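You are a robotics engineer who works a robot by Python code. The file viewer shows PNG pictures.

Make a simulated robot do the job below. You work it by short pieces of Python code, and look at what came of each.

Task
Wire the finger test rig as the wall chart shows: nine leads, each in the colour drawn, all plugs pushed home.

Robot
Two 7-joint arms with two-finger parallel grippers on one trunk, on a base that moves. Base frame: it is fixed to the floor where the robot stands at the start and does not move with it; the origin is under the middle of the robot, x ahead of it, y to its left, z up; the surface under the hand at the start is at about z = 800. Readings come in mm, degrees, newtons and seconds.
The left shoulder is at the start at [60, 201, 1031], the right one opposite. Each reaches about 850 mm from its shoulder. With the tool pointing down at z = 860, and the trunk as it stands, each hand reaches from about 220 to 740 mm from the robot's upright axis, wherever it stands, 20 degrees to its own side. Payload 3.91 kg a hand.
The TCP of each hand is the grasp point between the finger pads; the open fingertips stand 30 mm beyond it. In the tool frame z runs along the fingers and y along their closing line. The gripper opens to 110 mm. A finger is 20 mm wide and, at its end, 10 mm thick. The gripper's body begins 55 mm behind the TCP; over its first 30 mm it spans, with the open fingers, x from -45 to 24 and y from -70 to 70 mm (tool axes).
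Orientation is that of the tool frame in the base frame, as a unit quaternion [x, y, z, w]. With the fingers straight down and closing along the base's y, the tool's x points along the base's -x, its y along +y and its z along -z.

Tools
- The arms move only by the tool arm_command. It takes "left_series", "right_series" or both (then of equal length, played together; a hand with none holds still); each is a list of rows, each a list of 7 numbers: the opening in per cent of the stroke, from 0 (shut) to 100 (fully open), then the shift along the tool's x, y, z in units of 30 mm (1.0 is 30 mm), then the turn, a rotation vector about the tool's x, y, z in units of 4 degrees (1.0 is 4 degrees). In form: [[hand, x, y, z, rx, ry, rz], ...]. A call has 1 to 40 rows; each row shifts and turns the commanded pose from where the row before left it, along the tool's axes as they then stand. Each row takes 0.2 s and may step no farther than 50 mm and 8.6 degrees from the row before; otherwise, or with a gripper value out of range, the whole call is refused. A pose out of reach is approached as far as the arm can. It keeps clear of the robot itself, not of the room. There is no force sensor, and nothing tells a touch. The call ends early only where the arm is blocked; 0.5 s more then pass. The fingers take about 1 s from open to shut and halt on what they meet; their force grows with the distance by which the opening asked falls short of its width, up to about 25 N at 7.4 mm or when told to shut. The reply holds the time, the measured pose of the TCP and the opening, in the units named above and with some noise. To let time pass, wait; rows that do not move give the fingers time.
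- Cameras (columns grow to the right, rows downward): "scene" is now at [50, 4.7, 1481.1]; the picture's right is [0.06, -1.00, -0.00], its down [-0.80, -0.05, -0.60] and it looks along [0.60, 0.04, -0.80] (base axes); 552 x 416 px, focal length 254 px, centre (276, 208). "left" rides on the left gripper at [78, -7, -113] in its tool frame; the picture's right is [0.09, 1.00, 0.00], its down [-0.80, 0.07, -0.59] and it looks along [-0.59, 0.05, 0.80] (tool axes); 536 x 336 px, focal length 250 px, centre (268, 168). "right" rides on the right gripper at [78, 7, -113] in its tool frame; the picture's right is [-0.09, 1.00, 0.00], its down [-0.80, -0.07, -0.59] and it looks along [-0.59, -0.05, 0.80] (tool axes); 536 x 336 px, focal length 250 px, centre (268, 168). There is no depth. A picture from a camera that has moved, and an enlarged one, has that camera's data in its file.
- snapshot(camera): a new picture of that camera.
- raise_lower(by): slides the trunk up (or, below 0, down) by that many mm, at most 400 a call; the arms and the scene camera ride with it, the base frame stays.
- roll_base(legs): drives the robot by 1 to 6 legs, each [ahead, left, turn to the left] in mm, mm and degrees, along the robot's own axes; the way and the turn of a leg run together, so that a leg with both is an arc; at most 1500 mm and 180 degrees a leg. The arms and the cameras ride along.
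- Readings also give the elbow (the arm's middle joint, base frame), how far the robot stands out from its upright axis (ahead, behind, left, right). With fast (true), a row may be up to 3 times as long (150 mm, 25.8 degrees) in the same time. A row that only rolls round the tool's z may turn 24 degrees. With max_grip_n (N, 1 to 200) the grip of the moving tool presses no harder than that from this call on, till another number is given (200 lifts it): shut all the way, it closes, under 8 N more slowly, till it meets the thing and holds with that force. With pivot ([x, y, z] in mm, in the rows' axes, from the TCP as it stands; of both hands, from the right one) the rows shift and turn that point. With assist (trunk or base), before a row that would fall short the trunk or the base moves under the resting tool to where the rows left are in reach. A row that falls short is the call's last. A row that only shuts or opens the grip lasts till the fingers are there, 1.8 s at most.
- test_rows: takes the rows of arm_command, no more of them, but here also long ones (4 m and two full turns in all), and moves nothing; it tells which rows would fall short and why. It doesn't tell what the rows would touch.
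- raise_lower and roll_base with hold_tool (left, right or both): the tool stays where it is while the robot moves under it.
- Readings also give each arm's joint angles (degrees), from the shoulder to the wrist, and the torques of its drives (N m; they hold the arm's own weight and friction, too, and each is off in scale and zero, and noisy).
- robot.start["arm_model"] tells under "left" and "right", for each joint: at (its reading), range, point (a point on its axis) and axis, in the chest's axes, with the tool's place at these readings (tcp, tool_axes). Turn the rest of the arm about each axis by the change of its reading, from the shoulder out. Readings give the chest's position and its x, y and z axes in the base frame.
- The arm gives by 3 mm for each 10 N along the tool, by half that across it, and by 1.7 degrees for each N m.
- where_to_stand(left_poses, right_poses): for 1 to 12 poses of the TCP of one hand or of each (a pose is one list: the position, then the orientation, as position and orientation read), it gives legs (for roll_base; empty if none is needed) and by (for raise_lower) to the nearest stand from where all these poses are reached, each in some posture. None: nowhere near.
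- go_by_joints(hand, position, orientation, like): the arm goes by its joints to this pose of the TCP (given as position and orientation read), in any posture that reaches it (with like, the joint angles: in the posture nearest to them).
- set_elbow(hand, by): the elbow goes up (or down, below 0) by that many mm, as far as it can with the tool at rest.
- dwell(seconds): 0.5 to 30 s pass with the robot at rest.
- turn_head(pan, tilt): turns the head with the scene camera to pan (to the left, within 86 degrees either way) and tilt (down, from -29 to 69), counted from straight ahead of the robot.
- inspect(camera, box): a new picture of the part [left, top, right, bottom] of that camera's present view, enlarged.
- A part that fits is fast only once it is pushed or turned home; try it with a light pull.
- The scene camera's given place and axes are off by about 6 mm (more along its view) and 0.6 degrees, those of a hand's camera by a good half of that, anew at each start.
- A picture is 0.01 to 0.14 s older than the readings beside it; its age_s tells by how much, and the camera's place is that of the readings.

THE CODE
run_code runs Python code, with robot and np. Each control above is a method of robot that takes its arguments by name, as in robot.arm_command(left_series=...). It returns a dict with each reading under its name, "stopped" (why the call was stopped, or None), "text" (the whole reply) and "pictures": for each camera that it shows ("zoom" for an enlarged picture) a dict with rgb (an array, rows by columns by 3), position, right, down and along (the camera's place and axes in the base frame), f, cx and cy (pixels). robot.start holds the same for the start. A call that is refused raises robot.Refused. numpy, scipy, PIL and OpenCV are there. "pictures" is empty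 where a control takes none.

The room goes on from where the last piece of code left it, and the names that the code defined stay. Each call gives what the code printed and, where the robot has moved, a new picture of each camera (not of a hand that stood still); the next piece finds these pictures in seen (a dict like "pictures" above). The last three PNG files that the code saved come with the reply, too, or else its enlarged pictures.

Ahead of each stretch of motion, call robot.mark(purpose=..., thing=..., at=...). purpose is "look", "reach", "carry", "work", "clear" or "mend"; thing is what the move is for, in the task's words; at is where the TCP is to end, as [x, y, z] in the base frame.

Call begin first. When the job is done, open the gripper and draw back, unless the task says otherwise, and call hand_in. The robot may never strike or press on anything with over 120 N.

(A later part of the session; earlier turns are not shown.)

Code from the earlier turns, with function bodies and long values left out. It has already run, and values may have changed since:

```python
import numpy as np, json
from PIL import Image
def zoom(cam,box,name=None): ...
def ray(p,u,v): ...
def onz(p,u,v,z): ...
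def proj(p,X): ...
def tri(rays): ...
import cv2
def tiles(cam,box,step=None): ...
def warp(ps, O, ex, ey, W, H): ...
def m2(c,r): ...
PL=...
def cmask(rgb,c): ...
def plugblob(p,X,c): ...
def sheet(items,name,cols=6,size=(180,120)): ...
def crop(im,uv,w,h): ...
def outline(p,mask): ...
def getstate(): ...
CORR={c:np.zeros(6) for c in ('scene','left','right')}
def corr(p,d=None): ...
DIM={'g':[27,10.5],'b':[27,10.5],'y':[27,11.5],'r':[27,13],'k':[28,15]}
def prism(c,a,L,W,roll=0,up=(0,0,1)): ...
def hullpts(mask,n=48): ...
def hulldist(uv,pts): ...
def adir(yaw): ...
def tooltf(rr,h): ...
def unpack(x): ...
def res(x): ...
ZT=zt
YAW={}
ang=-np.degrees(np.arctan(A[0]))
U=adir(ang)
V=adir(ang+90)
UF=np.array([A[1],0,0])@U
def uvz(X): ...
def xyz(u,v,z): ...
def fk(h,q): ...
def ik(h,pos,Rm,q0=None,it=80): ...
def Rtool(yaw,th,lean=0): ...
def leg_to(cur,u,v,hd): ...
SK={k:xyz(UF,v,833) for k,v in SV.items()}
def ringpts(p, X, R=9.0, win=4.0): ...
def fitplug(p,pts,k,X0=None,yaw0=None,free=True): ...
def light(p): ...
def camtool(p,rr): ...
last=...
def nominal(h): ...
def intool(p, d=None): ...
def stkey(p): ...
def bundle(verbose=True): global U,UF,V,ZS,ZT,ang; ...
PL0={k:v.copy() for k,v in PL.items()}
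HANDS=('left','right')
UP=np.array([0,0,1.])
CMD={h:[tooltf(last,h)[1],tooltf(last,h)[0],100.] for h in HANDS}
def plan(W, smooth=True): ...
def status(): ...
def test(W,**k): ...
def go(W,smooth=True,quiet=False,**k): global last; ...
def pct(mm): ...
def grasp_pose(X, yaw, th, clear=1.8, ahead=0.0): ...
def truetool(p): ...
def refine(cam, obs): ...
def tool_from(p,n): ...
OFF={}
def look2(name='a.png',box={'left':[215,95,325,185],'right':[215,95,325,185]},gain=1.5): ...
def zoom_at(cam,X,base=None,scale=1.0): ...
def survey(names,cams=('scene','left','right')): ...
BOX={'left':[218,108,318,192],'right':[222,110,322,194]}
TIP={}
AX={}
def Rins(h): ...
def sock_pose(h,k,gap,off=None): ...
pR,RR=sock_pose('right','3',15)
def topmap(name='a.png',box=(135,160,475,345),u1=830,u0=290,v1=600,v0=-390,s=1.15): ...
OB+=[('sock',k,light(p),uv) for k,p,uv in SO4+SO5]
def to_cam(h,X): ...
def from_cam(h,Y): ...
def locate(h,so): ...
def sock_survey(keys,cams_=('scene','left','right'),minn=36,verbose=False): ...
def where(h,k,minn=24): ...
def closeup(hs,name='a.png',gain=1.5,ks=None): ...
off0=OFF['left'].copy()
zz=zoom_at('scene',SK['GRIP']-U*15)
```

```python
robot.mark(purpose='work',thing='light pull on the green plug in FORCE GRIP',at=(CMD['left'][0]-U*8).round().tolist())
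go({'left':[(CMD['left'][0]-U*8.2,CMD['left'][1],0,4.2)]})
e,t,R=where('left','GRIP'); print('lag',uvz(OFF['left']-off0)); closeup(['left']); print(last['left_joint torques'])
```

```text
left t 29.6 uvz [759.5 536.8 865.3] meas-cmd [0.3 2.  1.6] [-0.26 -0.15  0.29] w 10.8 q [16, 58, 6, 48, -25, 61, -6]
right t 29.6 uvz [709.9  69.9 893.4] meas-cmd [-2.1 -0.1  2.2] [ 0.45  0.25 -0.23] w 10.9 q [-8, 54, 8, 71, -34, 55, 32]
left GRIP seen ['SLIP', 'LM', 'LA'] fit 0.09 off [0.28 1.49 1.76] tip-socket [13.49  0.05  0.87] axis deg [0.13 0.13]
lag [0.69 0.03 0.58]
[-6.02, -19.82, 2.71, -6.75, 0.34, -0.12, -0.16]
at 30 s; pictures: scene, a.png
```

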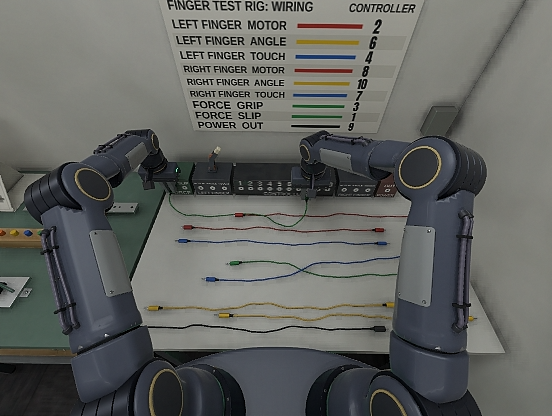

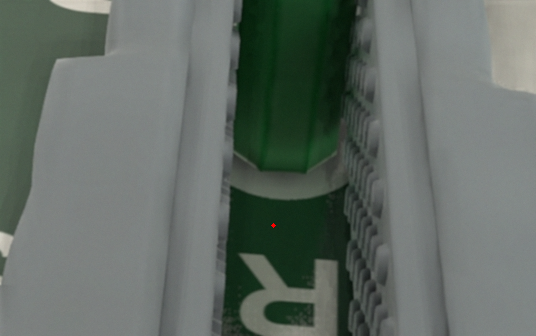

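```python
go({'left':[(CMD['left'][0]-U*1.5,CMD['left'][1],0,4.2)]})
e,t,R=where('left','GRIP'); print('lag',uvz(OFF['left']-off0)); closeup(['left']); print(last['left_joint torques'])
```

```text
left t 30.3 uvz [759.3 536.8 865.1] meas-cmd [1.6 2.  1.4] [-0.22 -0.49  0.18] w 10.8 q [16, 58, 6, 49, -25, 60, -6]
right t 30.3 uvz [709.9  70.  893.3] meas-cmd [-2.1 -0.   2.1] [ 0.45  0.25 -0.23] w 10.9 q [-8, 54, 8, 71, -34, 55, 32]
left GRIP seen ['SLIP', 'LM', 'LA'] fit 0.22 off [1.41 1.45 1.71] tip-socket [13.32  0.09  1.07] axis deg [0.19 0.55]
lag [ 1.82 -0.    0.52]
[-5.69, -19.11, 2.61, -5.04, 0.38, 0.84, -0.16]
at 30 s; pictures: scene, a.png
```

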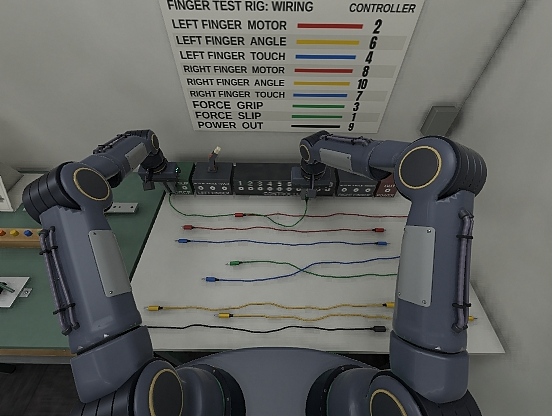

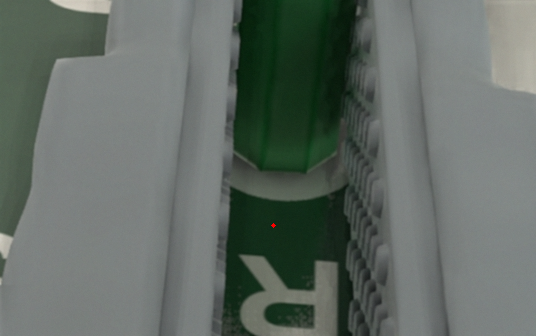

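```python
robot.mark(purpose='clear',thing='green plug in FORCE GRIP',at=(CMD['left'][0]+U*2).round().tolist())
p=CMD['left'][0]+U*2.2
go({'left':[(p,CMD['left'][1],0,4.2),(p,CMD['left'][1],pct(24),4.2)]},smooth=False)
e,t,R=where('left','GRIP'); print('lag',uvz(OFF['left']-off0)); closeup(['left']); print(last['left_joint torques'])
ps=look2('b.png',BOX)
```

```text
left t 31.2 uvz [758.8 535.5 865. ] meas-cmd [-1.1  0.7  1.3] [-0.36 -0.04  0.05] w 23.7 q [16, 58, 6, 48, -25, 61, -6]
right t 31.2 uvz [710.3  69.1 892.3] meas-cmd [-1.7 -0.9  1.1] [ 0.45  0.25 -0.23] w 10.9 q [-8, 54, 8, 71, -34, 55, 32]
left GRIP seen ['SLIP', 'LM', 'LA'] fit 0.16 off [-0.4   0.74  1.94] tip-socket [13.43 -0.82  0.95] axis deg [-0.06 -0.05]
lag [ 0.01 -0.72  0.76]
[-5.99, -19.9, 2.49, -7.1, 0.13, -0.19, -0.17]
at 31 s; pictures: scene, left, a.png, b.png
```

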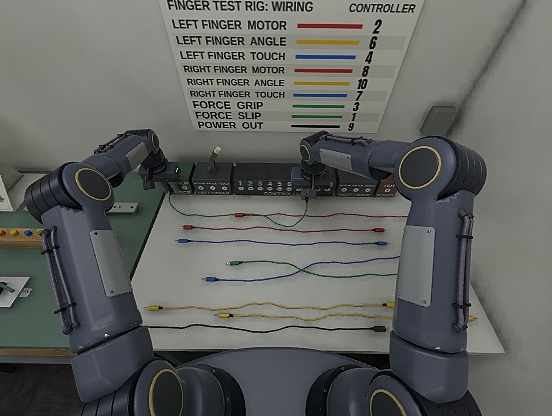

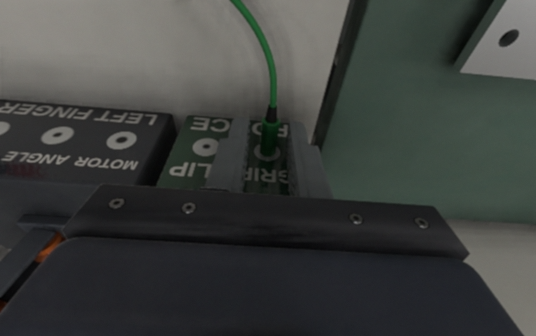

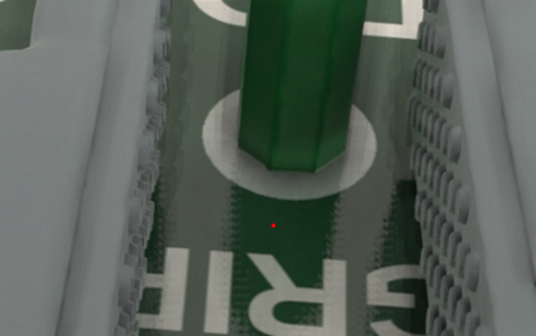

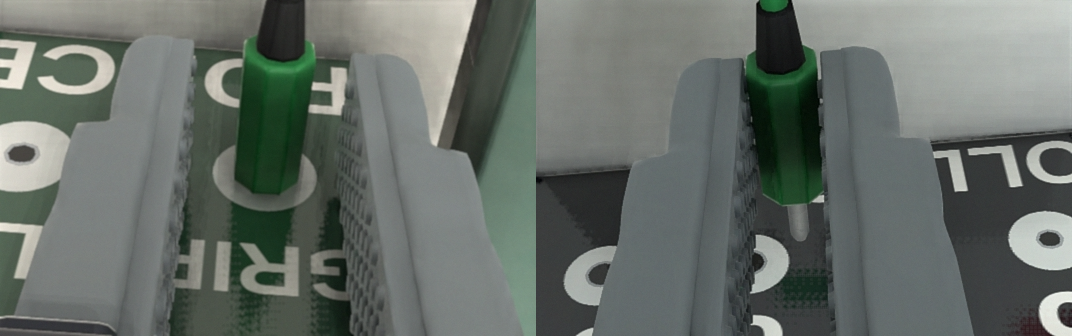

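```python
pl=CMD['left'][0]
W={'left':[(pl+UP*22-U*4,CMD['left'][1],None,14),(xyz(700,530,950),Rtool(ang+15,15),pct(30),30)],
   'right':[(xyz(705,75,925),RR,0,30),(xyz(665,110,1005),RR,0,30)]}
robot.mark(purpose='carry',thing='green lead to controller 3, over the red plug',at=W['right'][-1][0].round().tolist())
go(W); topmap()
```

```text
left t 33.4 uvz [698.4 531.7 950.6] meas-cmd [-1.6  1.7  0.6] [-0.   -0.31 -0.17] w 29.9 q [12, 38, 1, 71, -26, 53, 13]
right t 33.4 uvz [ 661.6  109.5 1005.9] meas-cmd [-3.4 -0.5  0.9] [ 0.45  0.25 -0.23] w 10.9 q [-16, 42, 11, 73, -32, 67, 36]
at 34 s; pictures: scene, right, left, a.png
```

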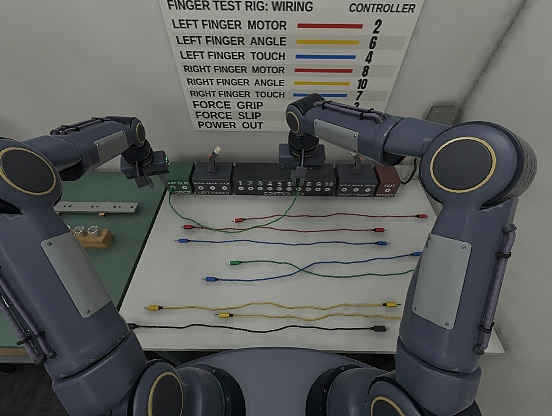

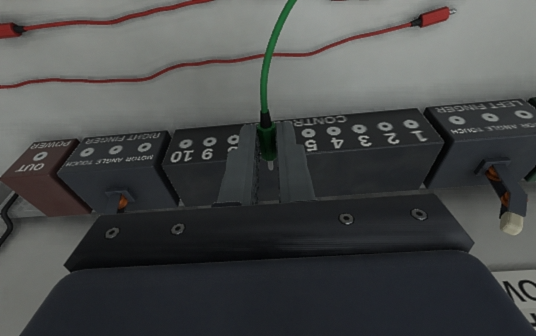

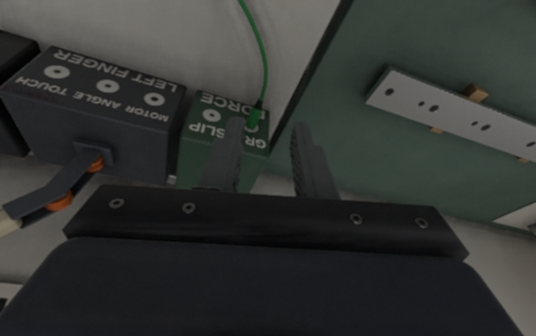

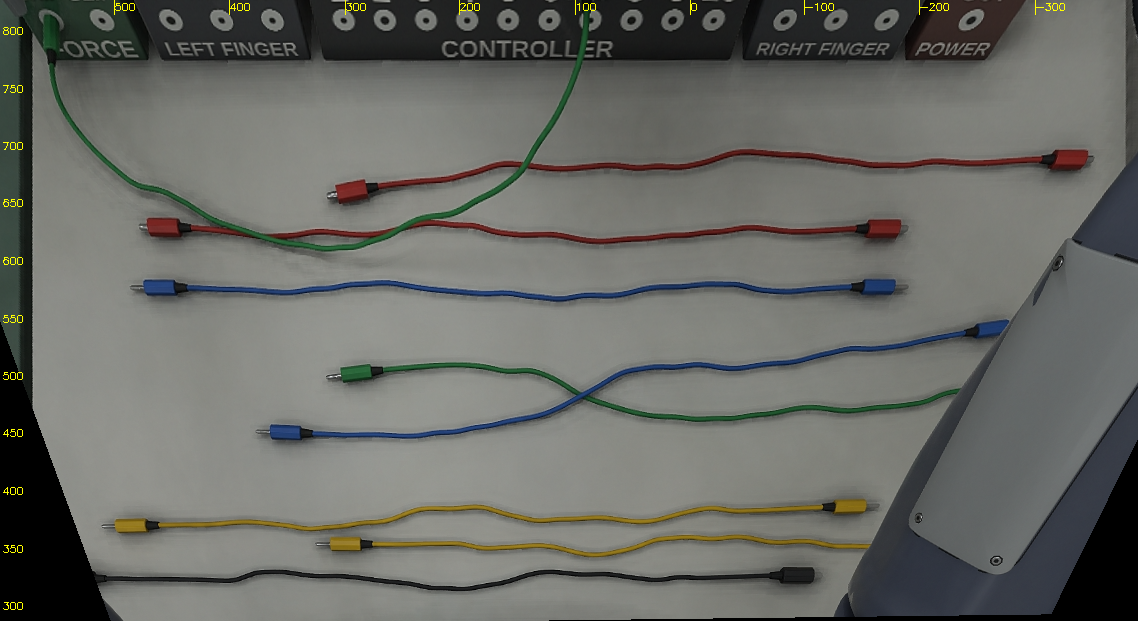

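```python
def deepen(h,dz):
    c=intool({'cam':h,'position':0,'right':0,'down':0,'along':0})['position']; d=TIP[h]-c; up=Rins(h).T@UP
    TIP[h]=TIP[h]+d*dz/(-(d@up))
deepen('right',0.5)
pR,RR=sock_pose('right','3',8)
W={'right':[(xyz(632,165,955),RR,0,28),(xyz(665,212,890),RR,0,28),(pR-U*18+UP*2,RR,0,22),(pR,RR,0,10)]}
test(W)
robot.mark(purpose='carry',thing='green plug to controller 3',at=pR.round().tolist())
go(W); topmap('b.png'); e,t,R=where('right','3'); closeup(['right']); print(last['right_joint torques'])
```

```text
14 rows: every row is in reach
left t 37.1 uvz [698.4 532.  950.6] meas-cmd [-1.6  2.   0.6] [-0.   -0.31 -0.17] w 29.9 q [12, 38, 1, 72, -26, 53, 13]
right t 37.1 uvz [738.7 226.2 865.2] meas-cmd [-1.2  1.1  1.4] [ 0.33  0.01 -0.01] w 10.9 q [-22, 74, 9, 44, -34, 65, 38]
right 3 seen ['LA', 'LT', '1', '2', '3', '5', '6', '7', '8'] fit 0.85 off [-1.94  1.25  1.96] tip-socket [-7.81 -0.35  0.55] axis deg [-0.12 -0.07]
[-7.99, -19.54, 1.96, -8.37, -0.05, -0.1, -0.04]
at 37 s; pictures: scene, right, b.png, a.png
```

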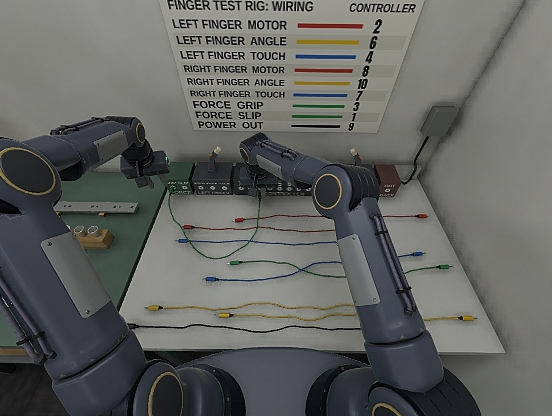

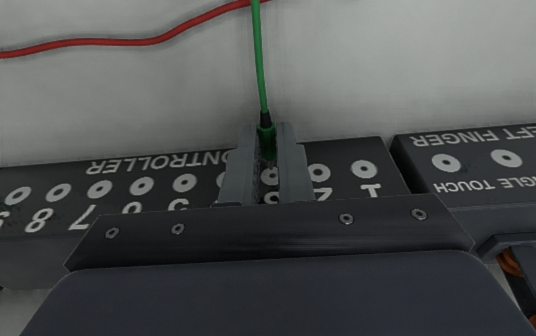

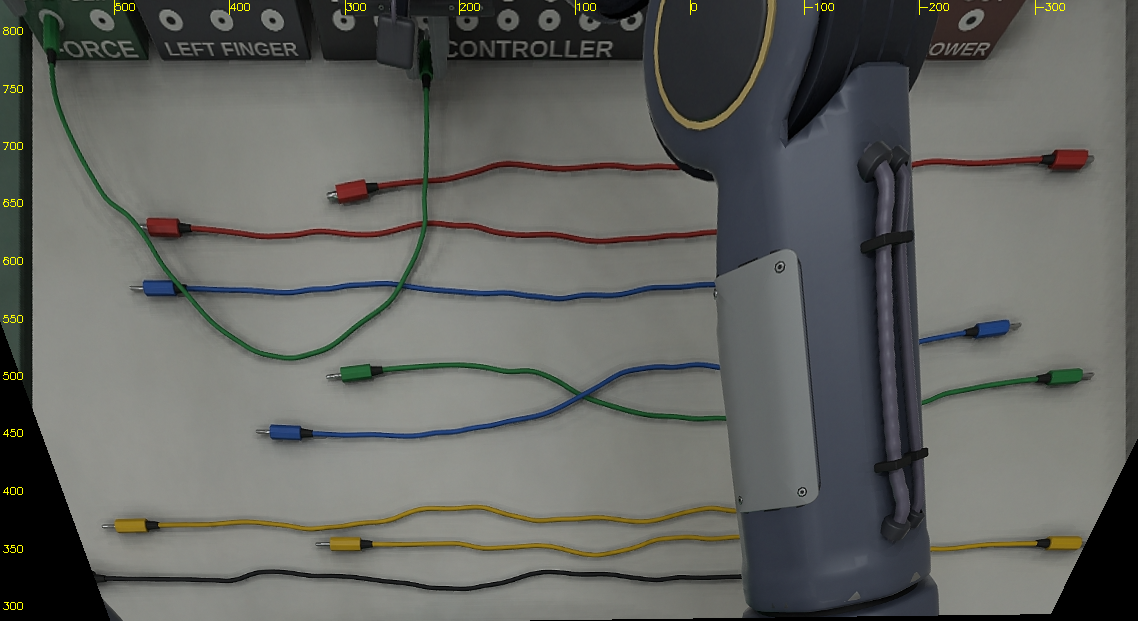

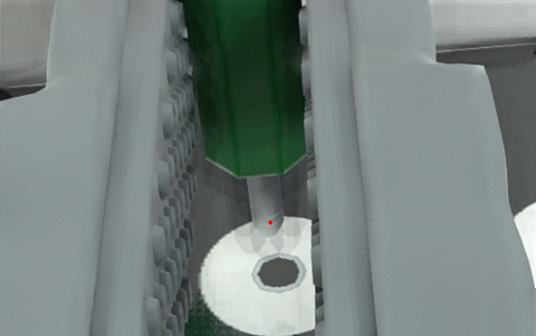

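```python
TQ={}
def push(h,k,e,depth=20.0,label=''):
    global base_cmd
    p0=CMD[h][0]-e; NEUT[h]=p0.copy(); TQ[h]=last[h+'_joint torques'][5]; OFF0[h]=OFF[h].copy()
    robot.mark(purpose='work',thing=label,at=(p0+U*14).round().tolist())
    go({h:[(p0-U*2.5,CMD[h][1],0,4),(p0+U*depth,CMD[h][1],0,4)]},quiet=True)
    return report(h,k)
def report(h,k):
    e,t,R=where(h,k); print('   lag',uvz(OFF[h]-OFF0[h]).round(2),'axial N',round(-(last[h+'_joint torques'][5]-TQ[h])/0.225,1),'w',last[h+'_gripper_width'])
    return e
NEUT={};OFF0={}
e=push('right','3',e-V*0.15,label='green plug into controller 3'); closeup(['right'])
```

```text
right 3 seen ['LA', 'LT', '1', '2', '4', '5', '6', '7', '8'] fit 0.7 off [-7.39  1.33  1.91] tip-socket [14.19  0.15 -0.49] axis deg [-0.11 -0.81]
   lag [-5.45  0.09 -0.05] axial N 13.6 w 10.9
at 39 s; pictures: scene, right, a.png
```

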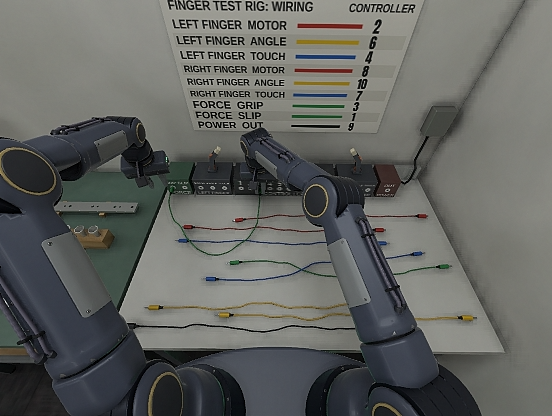

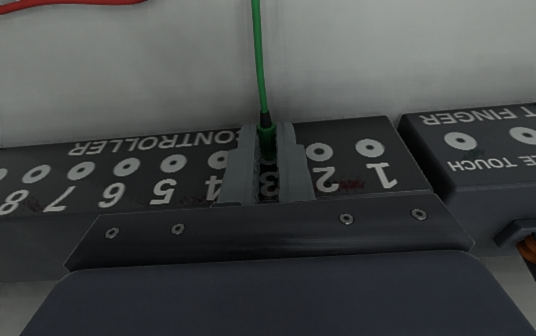

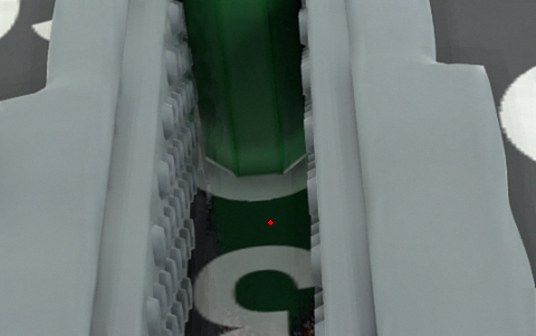

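```python
def pull(h,k,depth,label=''):
    robot.mark(purpose='work',thing='light pull on the '+label,at=(NEUT[h]+U*depth).round().tolist())
    go({h:[(NEUT[h]+U*depth,CMD[h][1],0,4.2)]},quiet=True); return report(h,k)
e=pull('right','3',12.0,'green plug in controller 3'); closeup(['right'])
```

```text
right 3 seen ['LA', 'LT', '1', '2', '4', '5', '6', '7', '8'] fit 0.48 off [0.02 1.17 1.41] tip-socket [14.13  0.12 -0.35] axis deg [-0.1   0.27]
   lag [ 1.96 -0.08 -0.55] axial N -5.8 w 10.9
at 40 s; pictures: scene, a.png
```

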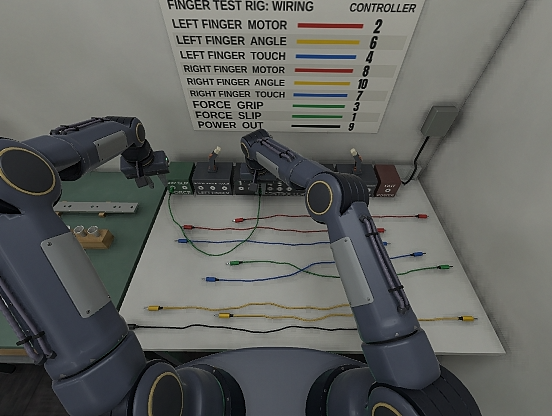

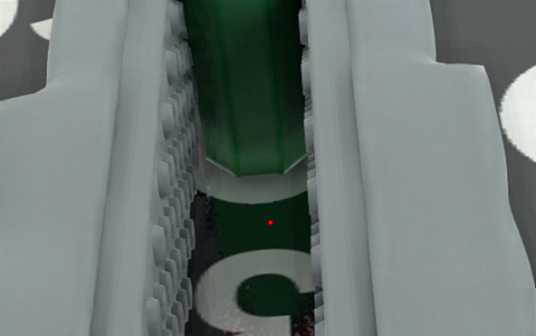

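```python
import inspect as _i
OB+=[('sock',k,light(p),uv) for k,p,uv in sock_survey(['LA','LT','1','2','4','5','6','7','8'],('right',),minn=40)]
OB+=[('sock',k,light(p),uv) for k,p,uv in sock_survey(['SLIP','LM','LA','LT','1','2'],('left',),minn=40)]
bundle(False); print(ZT,UF,ang,ZS,{k:round(float(SK[k]@V),2) for k in SK},CORR)
for k in PL0:
    if k not in('r1L',): PL[k]=PL0[k].copy()
ch=np.array(last['chest position']); Rc=np.array(last['chest axes']).T
def reach(h,p,R): 
    q,e,mg=ik(h,Rc.T@(p-ch),Rc.T@R); return round(e,1),q.round(),mg.min().round()
print('check',reach('right',*CMD['right'][:2]),last['right_joint angles'])
for h,k in (('right','4'),('right','2'),('right','1'),('left','7'),('left','8'),('left','9'),('left','10')):
    for th in (10,14,18,22,26,30):
        p,R=grasp_pose(SK[k]*[1,1,0]-U*6.5+UP*(ZT+5.3),ang,th,1.2,2); p=p+UP*(ZS-ZT-5.3)
        e,q,m=reach(h,p,R)
        if e<0.5 and q[3]>22: print(h,k,th,q); break
```

```text
800.398372994042 779.7881114746805 -9.039991414138012 837.3323256430608 {'GRIP': 536.22, 'SLIP': 494.24, 'LM': 437.33, 'LA': 395.46, 'LT': 353.49, 'RM': -69.94, 'RA': -111.85, 'RT': -153.87, 'PW': -223.92, '1': 294.66, '2': 260.73, '3': 226.78, '4': 192.84, '5': 158.88, '6': 124.91, '7': 90.94, '8': 56.98, '9': 23.03, '10': -10.93} {'scene': array([-5.75,  2.1 ,  3.74,  0.3 ,  0.37, -0.3 ]), 'left': array([ 0.49,  1.69, -2.23,  0.32, -0.16, -0.05]), 'right': array([ 0.21, -1.39, -1.43,  0.19, -0.05,  0.06])}
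check (np.float64(0.0), array([-22.,  79.,   5.,  33., -30.,  69.,  33.]), np.float64(31.0)) [-21.6, 78.5, 8.8, 34.4, -33.4, 68.6, 34.9]
right 4 10 [-20.  76.   5.  37. -30.  67.  31.]
right 2 14 [-26.  83.   5.  28. -32.  68.  36.]
right 1 18 [-29.  85.   5.  26. -35.  66.  40.]
left 7 14 [-27.  81.  -1.  31. -26.  66.  34.]
left 8 18 [-30.  83.  -1.  30. -28.  63.  38.]
left 9 22 [-33.  86.  -1.  27. -31.  61.  42.]
left 10 30 [-37.  86.  -4.  31. -37.  54.  51.]
at 40 s; pictures: 462_zoom.png, 463_zoom.png, 464_zoom.png
```

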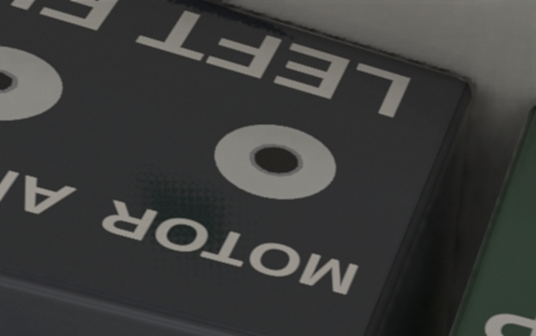

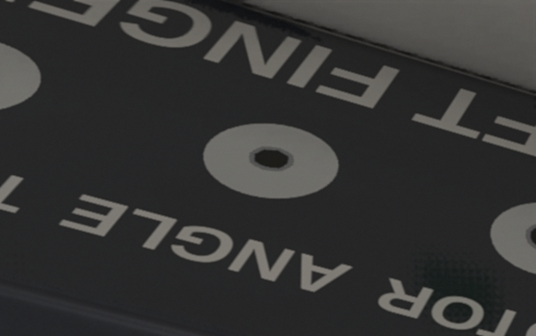

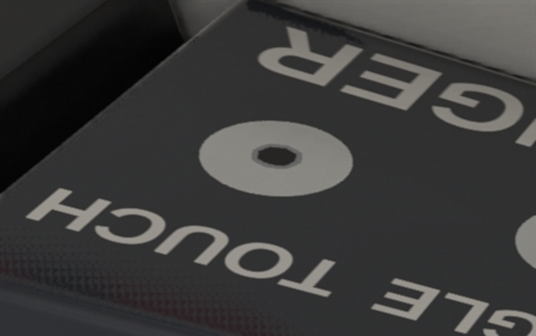

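```python
def local_map(X,name='a.png',half=(70,90),s=5,cam='scene',z=None,gain=1.3):
    c=uvz(X); base=robot.snapshot(camera=cam)['pictures'][cam]; base['cam']=cam; z=ZT+4 if z is None else z
    uv=proj(corr(base),np.array([xyz(c[0]+a*half[0],c[1]+b*half[1],z) for a in(-1,1) for b in(-1,1)]))
    H,W_=base['rgb'].shape[:2]; lo=np.clip(uv.min(0),0,[W_-20,H-20]); hi=np.clip(uv.max(0),lo+20,[W_,H])
    p=zoom(cam,[lo[0],lo[1],hi[0],hi[1]]); p['cam']=cam
    img=np.clip(warp([corr(p)],xyz(c[0]+half[0],c[1]+half[1],z),-V/s,-U/s,int(2*half[1]*s),int(2*half[0]*s))*gain,0,255).astype(np.uint8)
    for u in range(int(np.ceil((c[0]-half[0])/20)*20),int(c[0]+half[0]),20): y=int((c[0]+half[0]-u)*s); cv2.putText(img,str(u),(10,y+4),0,0.4,(255,255,0),1); cv2.line(img,(0,y),(8,y),(255,255,0))
    for v in range(int(np.ceil((c[1]-half[1])/20)*20),int(c[1]+half[1]),20): x=int((c[1]+half[1]-v)*s); cv2.putText(img,str(v),(x-12,22),0,0.4,(255,255,0),1); cv2.line(img,(x,0),(x,8),(255,255,0))
    if name: Image.fromarray(img).save(name)
    return img
_=local_map(xyz(600,455,0))
```

```text
at 40 s; pictures: a.png
```

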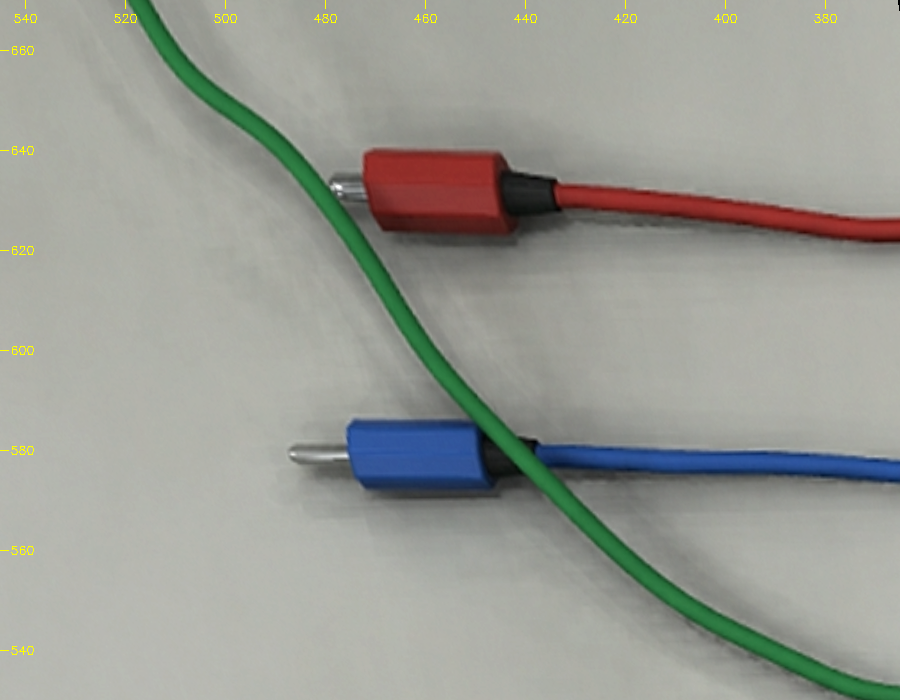

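```python
def release_wps(h,depth,op):
    p=NEUT[h]+U*depth; R=CMD[h][1]
    return [(p,R,0,4.2),(p,R,pct(op),4.2)]
def release(hs,depth=14.0,op=24,label=''):
    robot.mark(purpose='clear',thing=label,at=(NEUT[hs[0]]+U*depth).round().tolist())
    go({h:release_wps(h,depth if np.isscalar(depth) else depth[h],op) for h in hs},smooth=False,quiet=True)
release(['right'],14.1,label='green plug in controller 3'); closeup(['right'],'b.png')
YAW['b1L']=ang+89.6; YAW['b1R']=ang-90
TH=10
G={h:grasp_pose(PL[k],YAW[k],TH,1.3,3) for h,k in (('left','b1L'),('right','b1R'))}
OFF={'left':xyz(0.3,0.3,1.9),'right':xyz(-1.8,1.3,1.8)}
hl=G['left'][0]+V*28+UP*32-OFF['left']; hr=G['right'][0]+UP*32-OFF['right']; pr=CMD['right'][0]
W={'left':[(CMD['left'][0],CMD['left'][1],pct(26),30),(xyz(600,500,915),Rtool(ang+75,TH),None,35),(hl,G['left'][1],None,22)],
   'right':[(pr+UP*24-U*4,CMD['right'][1],None,14),(xyz(600,-120,915),Rtool(ang-80,TH),pct(28),40),(hr,G['right'][1],None,22)]}
test(W)
robot.mark(purpose='reach',thing='both plugs of the near blue lead',at=G['left'][0].round().tolist())
go(W)
def hover_measure(keys,extra={},name='a.png'):
    items=[];out={}
    for h,k in keys.items():
        ob,it=survey([k]+list(extra.get(h,[])),(h,)); items+=it; R_,t_=tooltf(last,h)
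        for kk,p,uv,b in ob:
            o=fitplug(p,hullpts(b['mask']),kk); t,R=truetool(p)
            print(h,kk,'seen-model',uvz(o['X']-PL[kk]).round(2),'yaw',round(o['yaw']-ang,1),'dL,dW,rms',np.round([o['dL'],o['dW'],o['rms']],2))
            out[h,kk]=(p,o)
        print('   off by camera',uvz(t-CMD[h][0]).round(2),'by reading',uvz(t_-CMD[h][0]).round(2))
    sheet(items,name,cols=4,size=(270,180)); return out
HM=hover_measure({'left':'b1L','right':'b1R'},{'left':['r2L'],'right':['r2R','b2R','r1R','g2R']})
```

```text
18 rows: every row is in reach
left t 46.3 uvz [578.5 482.3 864.2] meas-cmd [-0.2  2.1  1.1] [ 0.09  0.02 -0.  ] w 25.6 q [-8, 38, -22, 97, -24, 44, 97]
right t 46.3 uvz [ 578.8 -155.3  863.4] meas-cmd [-2.4  0.4  0.2] [ 0.38  0.22 -0.01] w 27.7 q [-3, 36, -17, 97, -28, 45, 99]
left b1L seen-model [-0.33  0.18  0.  ] yaw 89.6 dL,dW,rms [-1.03  0.44  4.06]
left r2L seen-model [ 0.37 -0.41  0.  ] yaw 88.3 dL,dW,rms [ 0.21 -0.02  0.72]
   off by camera [0.62 1.62 0.97] by reading [-0.19  2.06  1.12]
right b1R seen-model [-1.1  -0.15  0.  ] yaw -89.9 dL,dW,rms [-1.52  0.54  0.6 ]
right r2R seen-model [-0.99 -0.03  0.  ] yaw -90.5 dL,dW,rms [-0.64 -0.32  1.44]
   off by camera [-2.59  1.88  0.4 ] by reading [-2.4   0.43  0.22]
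at 46 s; pictures: scene, right, left, b.png, a.png
```

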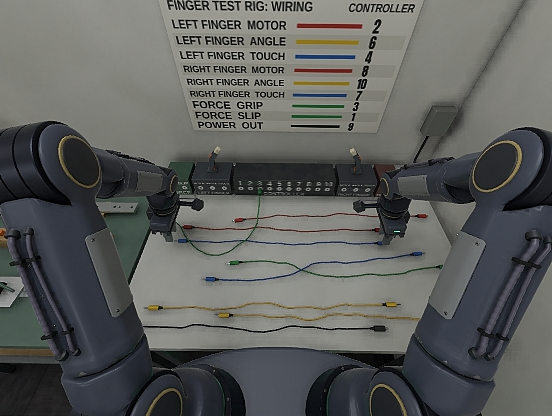

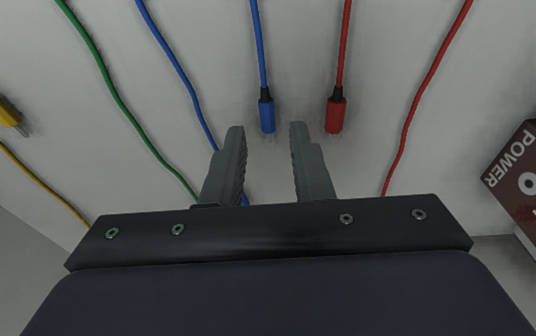

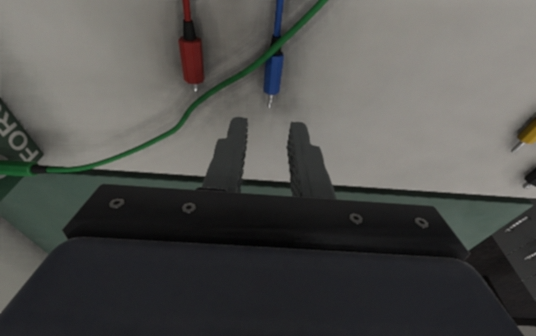

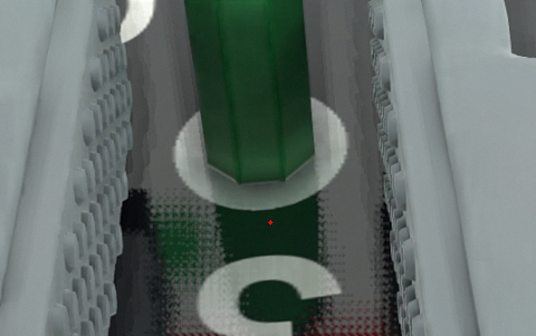

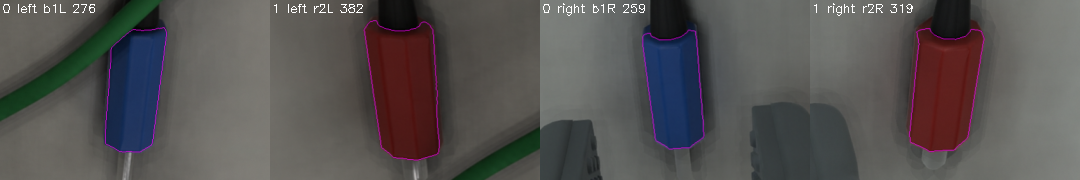

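```python
OFF={'left':xyz(0.5,1.7,1.3),'right':xyz(-1.55,1.9,0.8)}
G={'left':grasp_pose(PL['b1L'],YAW['b1L'],TH,1.3,1.2),'right':grasp_pose(PL['b1R'],YAW['b1R'],TH,1.3,3)}
gl=G['left'][0]-OFF['left']; gr=G['right'][0]-OFF['right']
W={'left':[(gl+V*24+UP*4,G['left'][1],pct(19),14),(gl+V*14+UP*0.8,G['left'][1],None,7),(gl,G['left'][1],None,7)],
   'right':[(gr+UP*12,G['right'][1],pct(22),14),(gr+UP*4,G['right'][1],None,7),(gr,G['right'][1],None,7)]}
go(W); REF=look2('a.png',BOX)
HM=hover_measure({'left':'b1L','right':'b1R'},{'left':['r2L'],'right':['r2R']},'b.png')
```

```text
left t 48.4 uvz [577.4 454.2 832.7] meas-cmd [-1.1  1.5  1. ] [ 0.03 -0.24  0.13] w 18.8 q [-10, 43, -22, 98, -24, 40, 101]
right t 48.4 uvz [ 577.4 -155.8  833. ] meas-cmd [-3.6  0.5  0.8] [ 0.38  0.22 -0.01] w 21.9 q [-2, 40, -18, 98, -28, 41, 100]
left b1L seen-model [1.17 0.87 0.  ] yaw 89.6 dL,dW,rms [-1.84  0.39  0.95]
left r2L seen-model [ 1.48 -0.16  0.  ] yaw 88.4 dL,dW,rms [-0.9  -0.61  2.42]
   off by camera [0.87 0.97 2.25] by reading [-1.1   1.54  1.02]
right b1R seen-model [0.05 0.78 0.  ] yaw -89.9 dL,dW,rms [-2.21  0.41  0.88]
right r2R seen-model [-0.11  1.03  0.  ] yaw -90.5 dL,dW,rms [-1.23 -0.31  1.95]
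   off by camera [-2.19  3.5   0.63] by reading [-3.59  0.5   0.82]
at 48 s; pictures: scene, right, left, a.png, b.png
```

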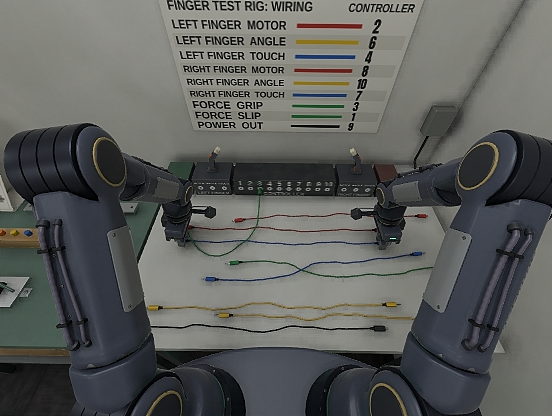

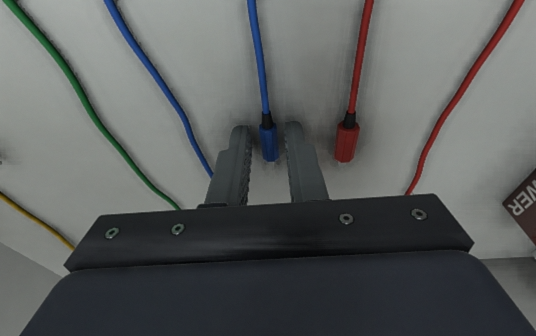

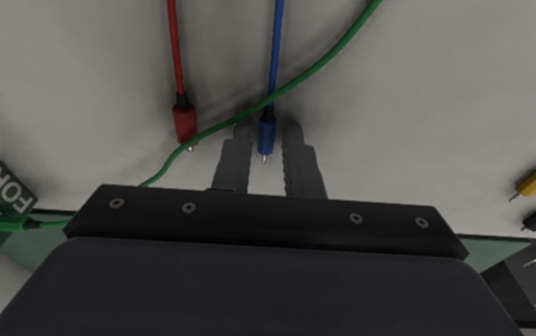

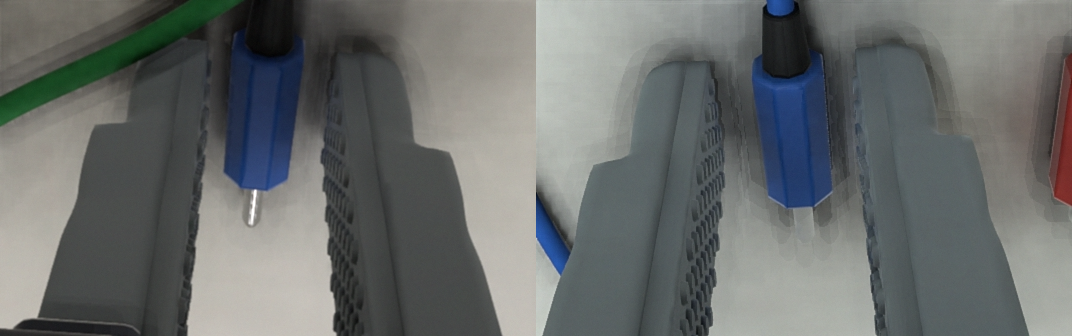

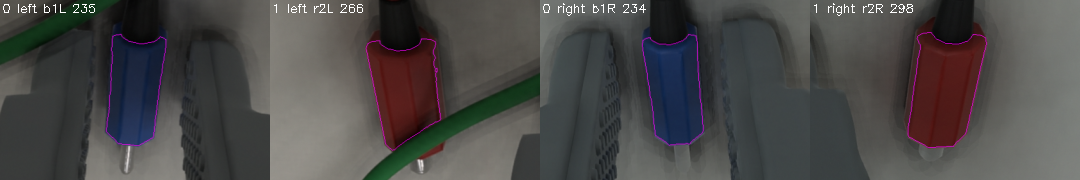

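```python
PIN={'g':14.0,'b':14.0,'y':14.0,'r':10.0,'k':10.0}
def cscore(rgb,c):
    a=rgb.astype(np.float32); R,G_,B=a[...,0],a[...,1],a[...,2]; s=R+G_+B+20
    return {'r':(R-np.maximum(G_,B))/s,'g':(G_-np.maximum(R,B))/s,'b':(B-R)/s,'y':(np.minimum(R,G_)-B)/s,'k':-s/400}[c]
HOLD={}
def front_edge(h,p):
    H=HOLD[h]; q=intool(p); sc=cscore(p['rgb'],H['c']); ss=np.arange(-6,6,0.05); out=[]
    for y in (-1.2,0,1.2):
        X=H['F']+H['up']*DIM[H['c']][1]/2+np.array([0,y,0])+ss[:,None]*H['ax']; uv=proj(q,X)-.5
        out.append(cv2.remap(sc,uv[None,:,0].astype(np.float32),uv[None,:,1].astype(np.float32),cv2.INTER_LINEAR)[0])
    v=np.mean(out,0); from scipy.ndimage import gaussian_filter1d
    g=gaussian_filter1d(v,5,order=1); return ss[np.argmin(g)]
def held_pic(h):
    p=zoom(h,BOX[h]); p['cam']=h; return p
def draw_held(h,p,gain=1.5):
    H=HOLD[h]; q=intool(p); im=np.clip(p['rgb']*gain,0,255).astype(np.uint8).copy(); W_=DIM[H['c']][1]
    for X in (H['F']+H['up']*W_/2,H['F']+H['up']*W_/2-H['ax']*24.5,TIP[h]-H['ax']*1.5):
        a=proj(q,X); cv2.circle(im,(int(a[0]),int(a[1])),2,(255,0,255),-1)
    return im
def measure_held(keys,name='a.png'):
    ims=[]
    for h,k in keys.items():
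        R=CMD[h][1]; t=CMD[h][0]+OFF[h]; up=R.T@UP; c=R.T@(PL[k]-t); c[1]=0; ax=np.cross([0,1,0],up); ax*=-np.sign(ax[0])/np.linalg.norm(ax)
        c=c+up*((ZT+DIM[k[0]][1]/2-t[2])-c@up)
        HOLD[h]=dict(c=k[0],up=up,ax=ax,F=c+ax*12.2); p=held_pic(h); s=front_edge(h,p); HOLD[h]['F']=HOLD[h]['F']+ax*s; HOLD[h]['ref']=p
        AX[h]=ax; TIP[h]=HOLD[h]['F']+ax*PIN[k[0]]; print(h,k,'w',last[h+'_gripper_width'],'front shift',round(s,2),'front',HOLD[h]['F'],'tip',TIP[h]); ims.append(draw_held(h,p))
    Image.fromarray(np.hstack(ims)).save(name)
def grip(hs=HANDS):
    go({h:[(CMD[h][0],CMD[h][1],0,5)] for h in hs},smooth=False,quiet=True)
OFF['right']=OFF['right']*[1,1,0]+UP*0.7
grip(); measure_held({'left':'b1L','right':'b1R'})
```

```text
left b1L w 10.8 front shift 1.3 front [-14.48   0.    30.38] tip [-28.26   0.    32.81]
right b1R w 10.5 front shift 0.2 front [-15.18  -0.    30.4 ] tip [-28.97  -0.    32.84]
at 49 s; pictures: scene, right, left, a.png
```

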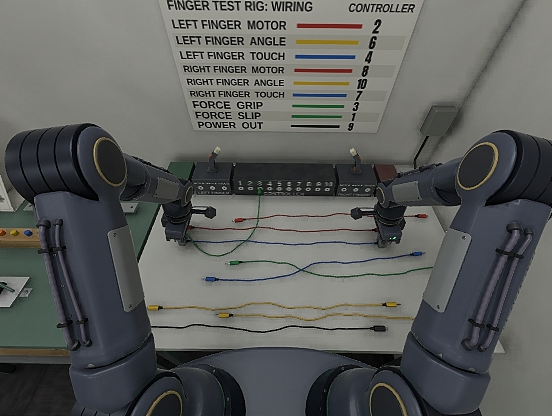

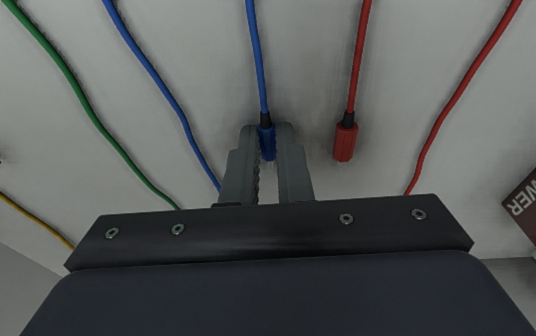

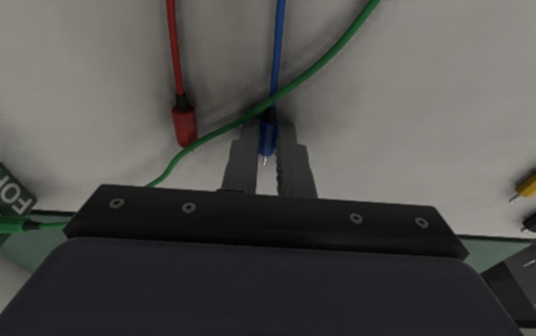

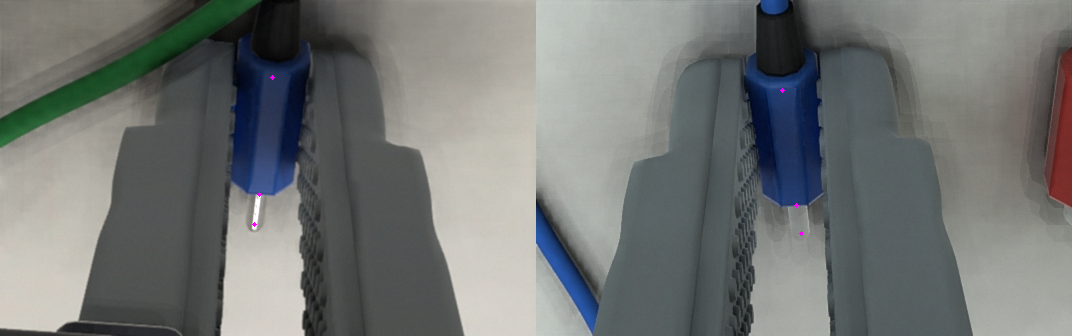

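```python
cl,cr=uvz(CMD['left'][0]),uvz(CMD['right'][0]); zg=cl[2]
RLp,RRp=CMD['left'][1],CMD['right'][1]
W={'left':[(xyz(cl[0]-4,cl[1]-1,zg+24),RLp,0,14),(xyz(540,cl[1]-2,zg+55),RLp,0,25),(xyz(470,cl[1]-4,zg+75),RLp,0,25)],
   'right':[(xyz(cr[0]-4,cr[1]+1,zg+24),RRp,0,14),(xyz(540,cr[1]+2,zg+55),RRp,0,25),(xyz(470,cr[1]+4,zg+75),RRp,0,25)]}
test(W)
robot.mark(purpose='carry',thing='blue lead, out from under the green loop',at=W['left'][-1][0].round().tolist())
go(W); topmap()
```

```text
9 rows: every row is in reach
left t 51.4 uvz [468.8 448.9 907.1] meas-cmd [-1.2  0.3  0.4] [ 0.18 -0.07  0.15] w 10.8 q [-21, 20, -28, 120, -31, 44, 106]
right t 51.4 uvz [ 468.3 -152.6  907.6] meas-cmd [-1.7 -0.3  0.9] [ 0.38  0.22 -0.01] w 10.6 q [-10, 17, -22, 119, -34, 44, 104]
at 51 s; pictures: scene, right, left, a.png
```

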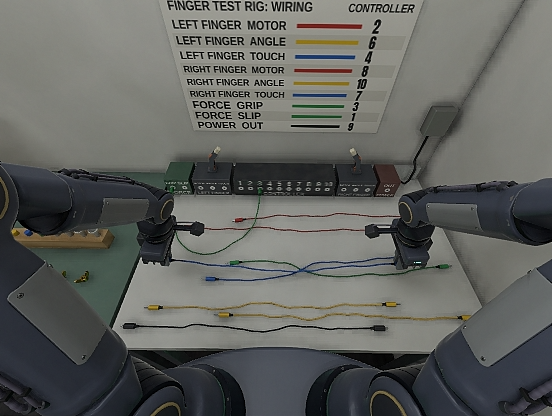

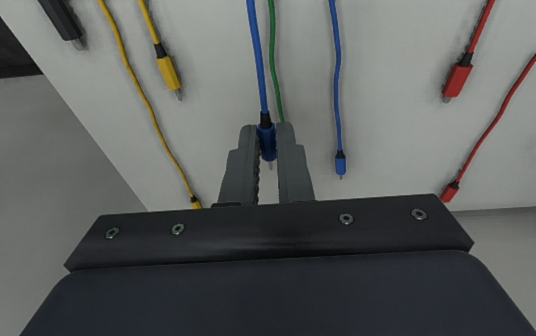

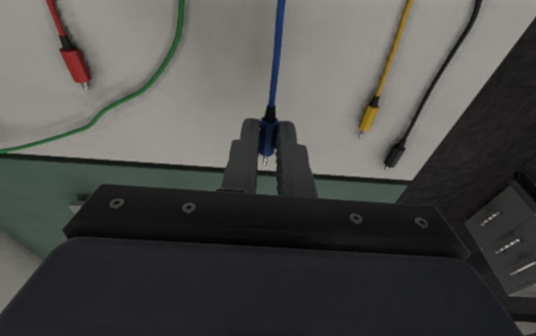

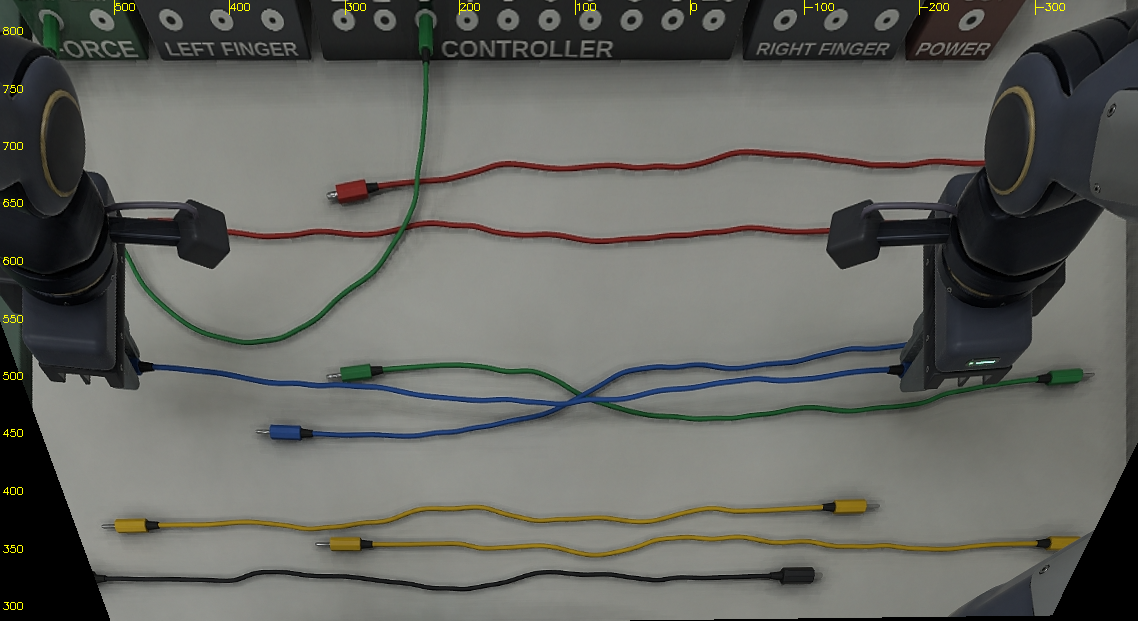

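```python
OFF={'left':xyz(-0.5,1.0,1.6),'right':xyz(-1.9,1.2,1.8)}
pL,RL=sock_pose('left','LT',8); pR,RR=sock_pose('right','4',8)
W={'left':[(xyz(500,415,zg+175),Rtool(ang+62,TH),0,40),(xyz(615,335,zg+250),RL,0,40),(pL-U*45+UP*45-V*5,RL,0,36),(pL-U*14+UP*3,RL,0,25),(pL,RL,0,10)],
   'right':[(xyz(500,-105,zg+175),Rtool(ang-62,TH),0,40),(xyz(615,65,zg+250),RR,0,40),(pR-U*60+UP*60-V*75,RR,0,36),(pR-U*38+UP*25-V*60,RR,0,25),(pR-U*32+UP*20-V*57,RR,0,10)]}
test(W)
robot.mark(purpose='carry',thing='blue lead to LEFT FINGER TOUCH and controller 4',at=pL.round().tolist())
go(W); topmap('b.png')
def check_held(h):
    p=held_pic(h); s=front_edge(h,p); a=HOLD[h]['ref']
    u0=proj(intool(p),HOLD[h]['F']+HOLD[h]['up']*5-HOLD[h]['ax']*25); x,y=int(u0[0]),int(u0[1])
    T=a['rgb'][max(y-45,0):y+15,x-24:x+24]; Sx=p['rgb'][max(y-57,0):y+27,x-32:x+32]
    m=cv2.matchTemplate(Sx,T,cv2.TM_CCOEFF_NORMED); _,sc,_,loc=cv2.minMaxLoc(m)
    print(h,'front edge moved',round(s,2),'mm; rear moved px',loc[0]-8,loc[1]-(max(y-45,0)-max(y-57,0)),round(sc,2)); return s
check_held('left'); e,t,R=where('left','LT'); closeup(['left'])
```

```text
26 rows: every row is in reach
left t 57.0 uvz [738.8 354.8 864.5] meas-cmd [0.1 2.3 1.4] [ 0.03 -0.47 -0.06] w 10.7 q [-6, 56, -7, 65, -19, 50, 12]
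right t 57.0 uvz [705.2 136.1 885.4] meas-cmd [-2.3  1.5  2.6] [0.09 0.11 0.06] w 10.6 q [-18, 58, 2, 67, -30, 55, 35]
left front edge moved -0.05 mm; rear moved px 2 -3 0.79
left LT seen ['SLIP', 'LM', 'LA', 'LT', '1', '2', '4'] fit 0.53 off [-0.    2.48  1.03] tip-socket [-7.35  1.4  -0.39] axis deg [-0.13  0.31]
at 57 s; pictures: scene, right, left, b.png, a.png
```

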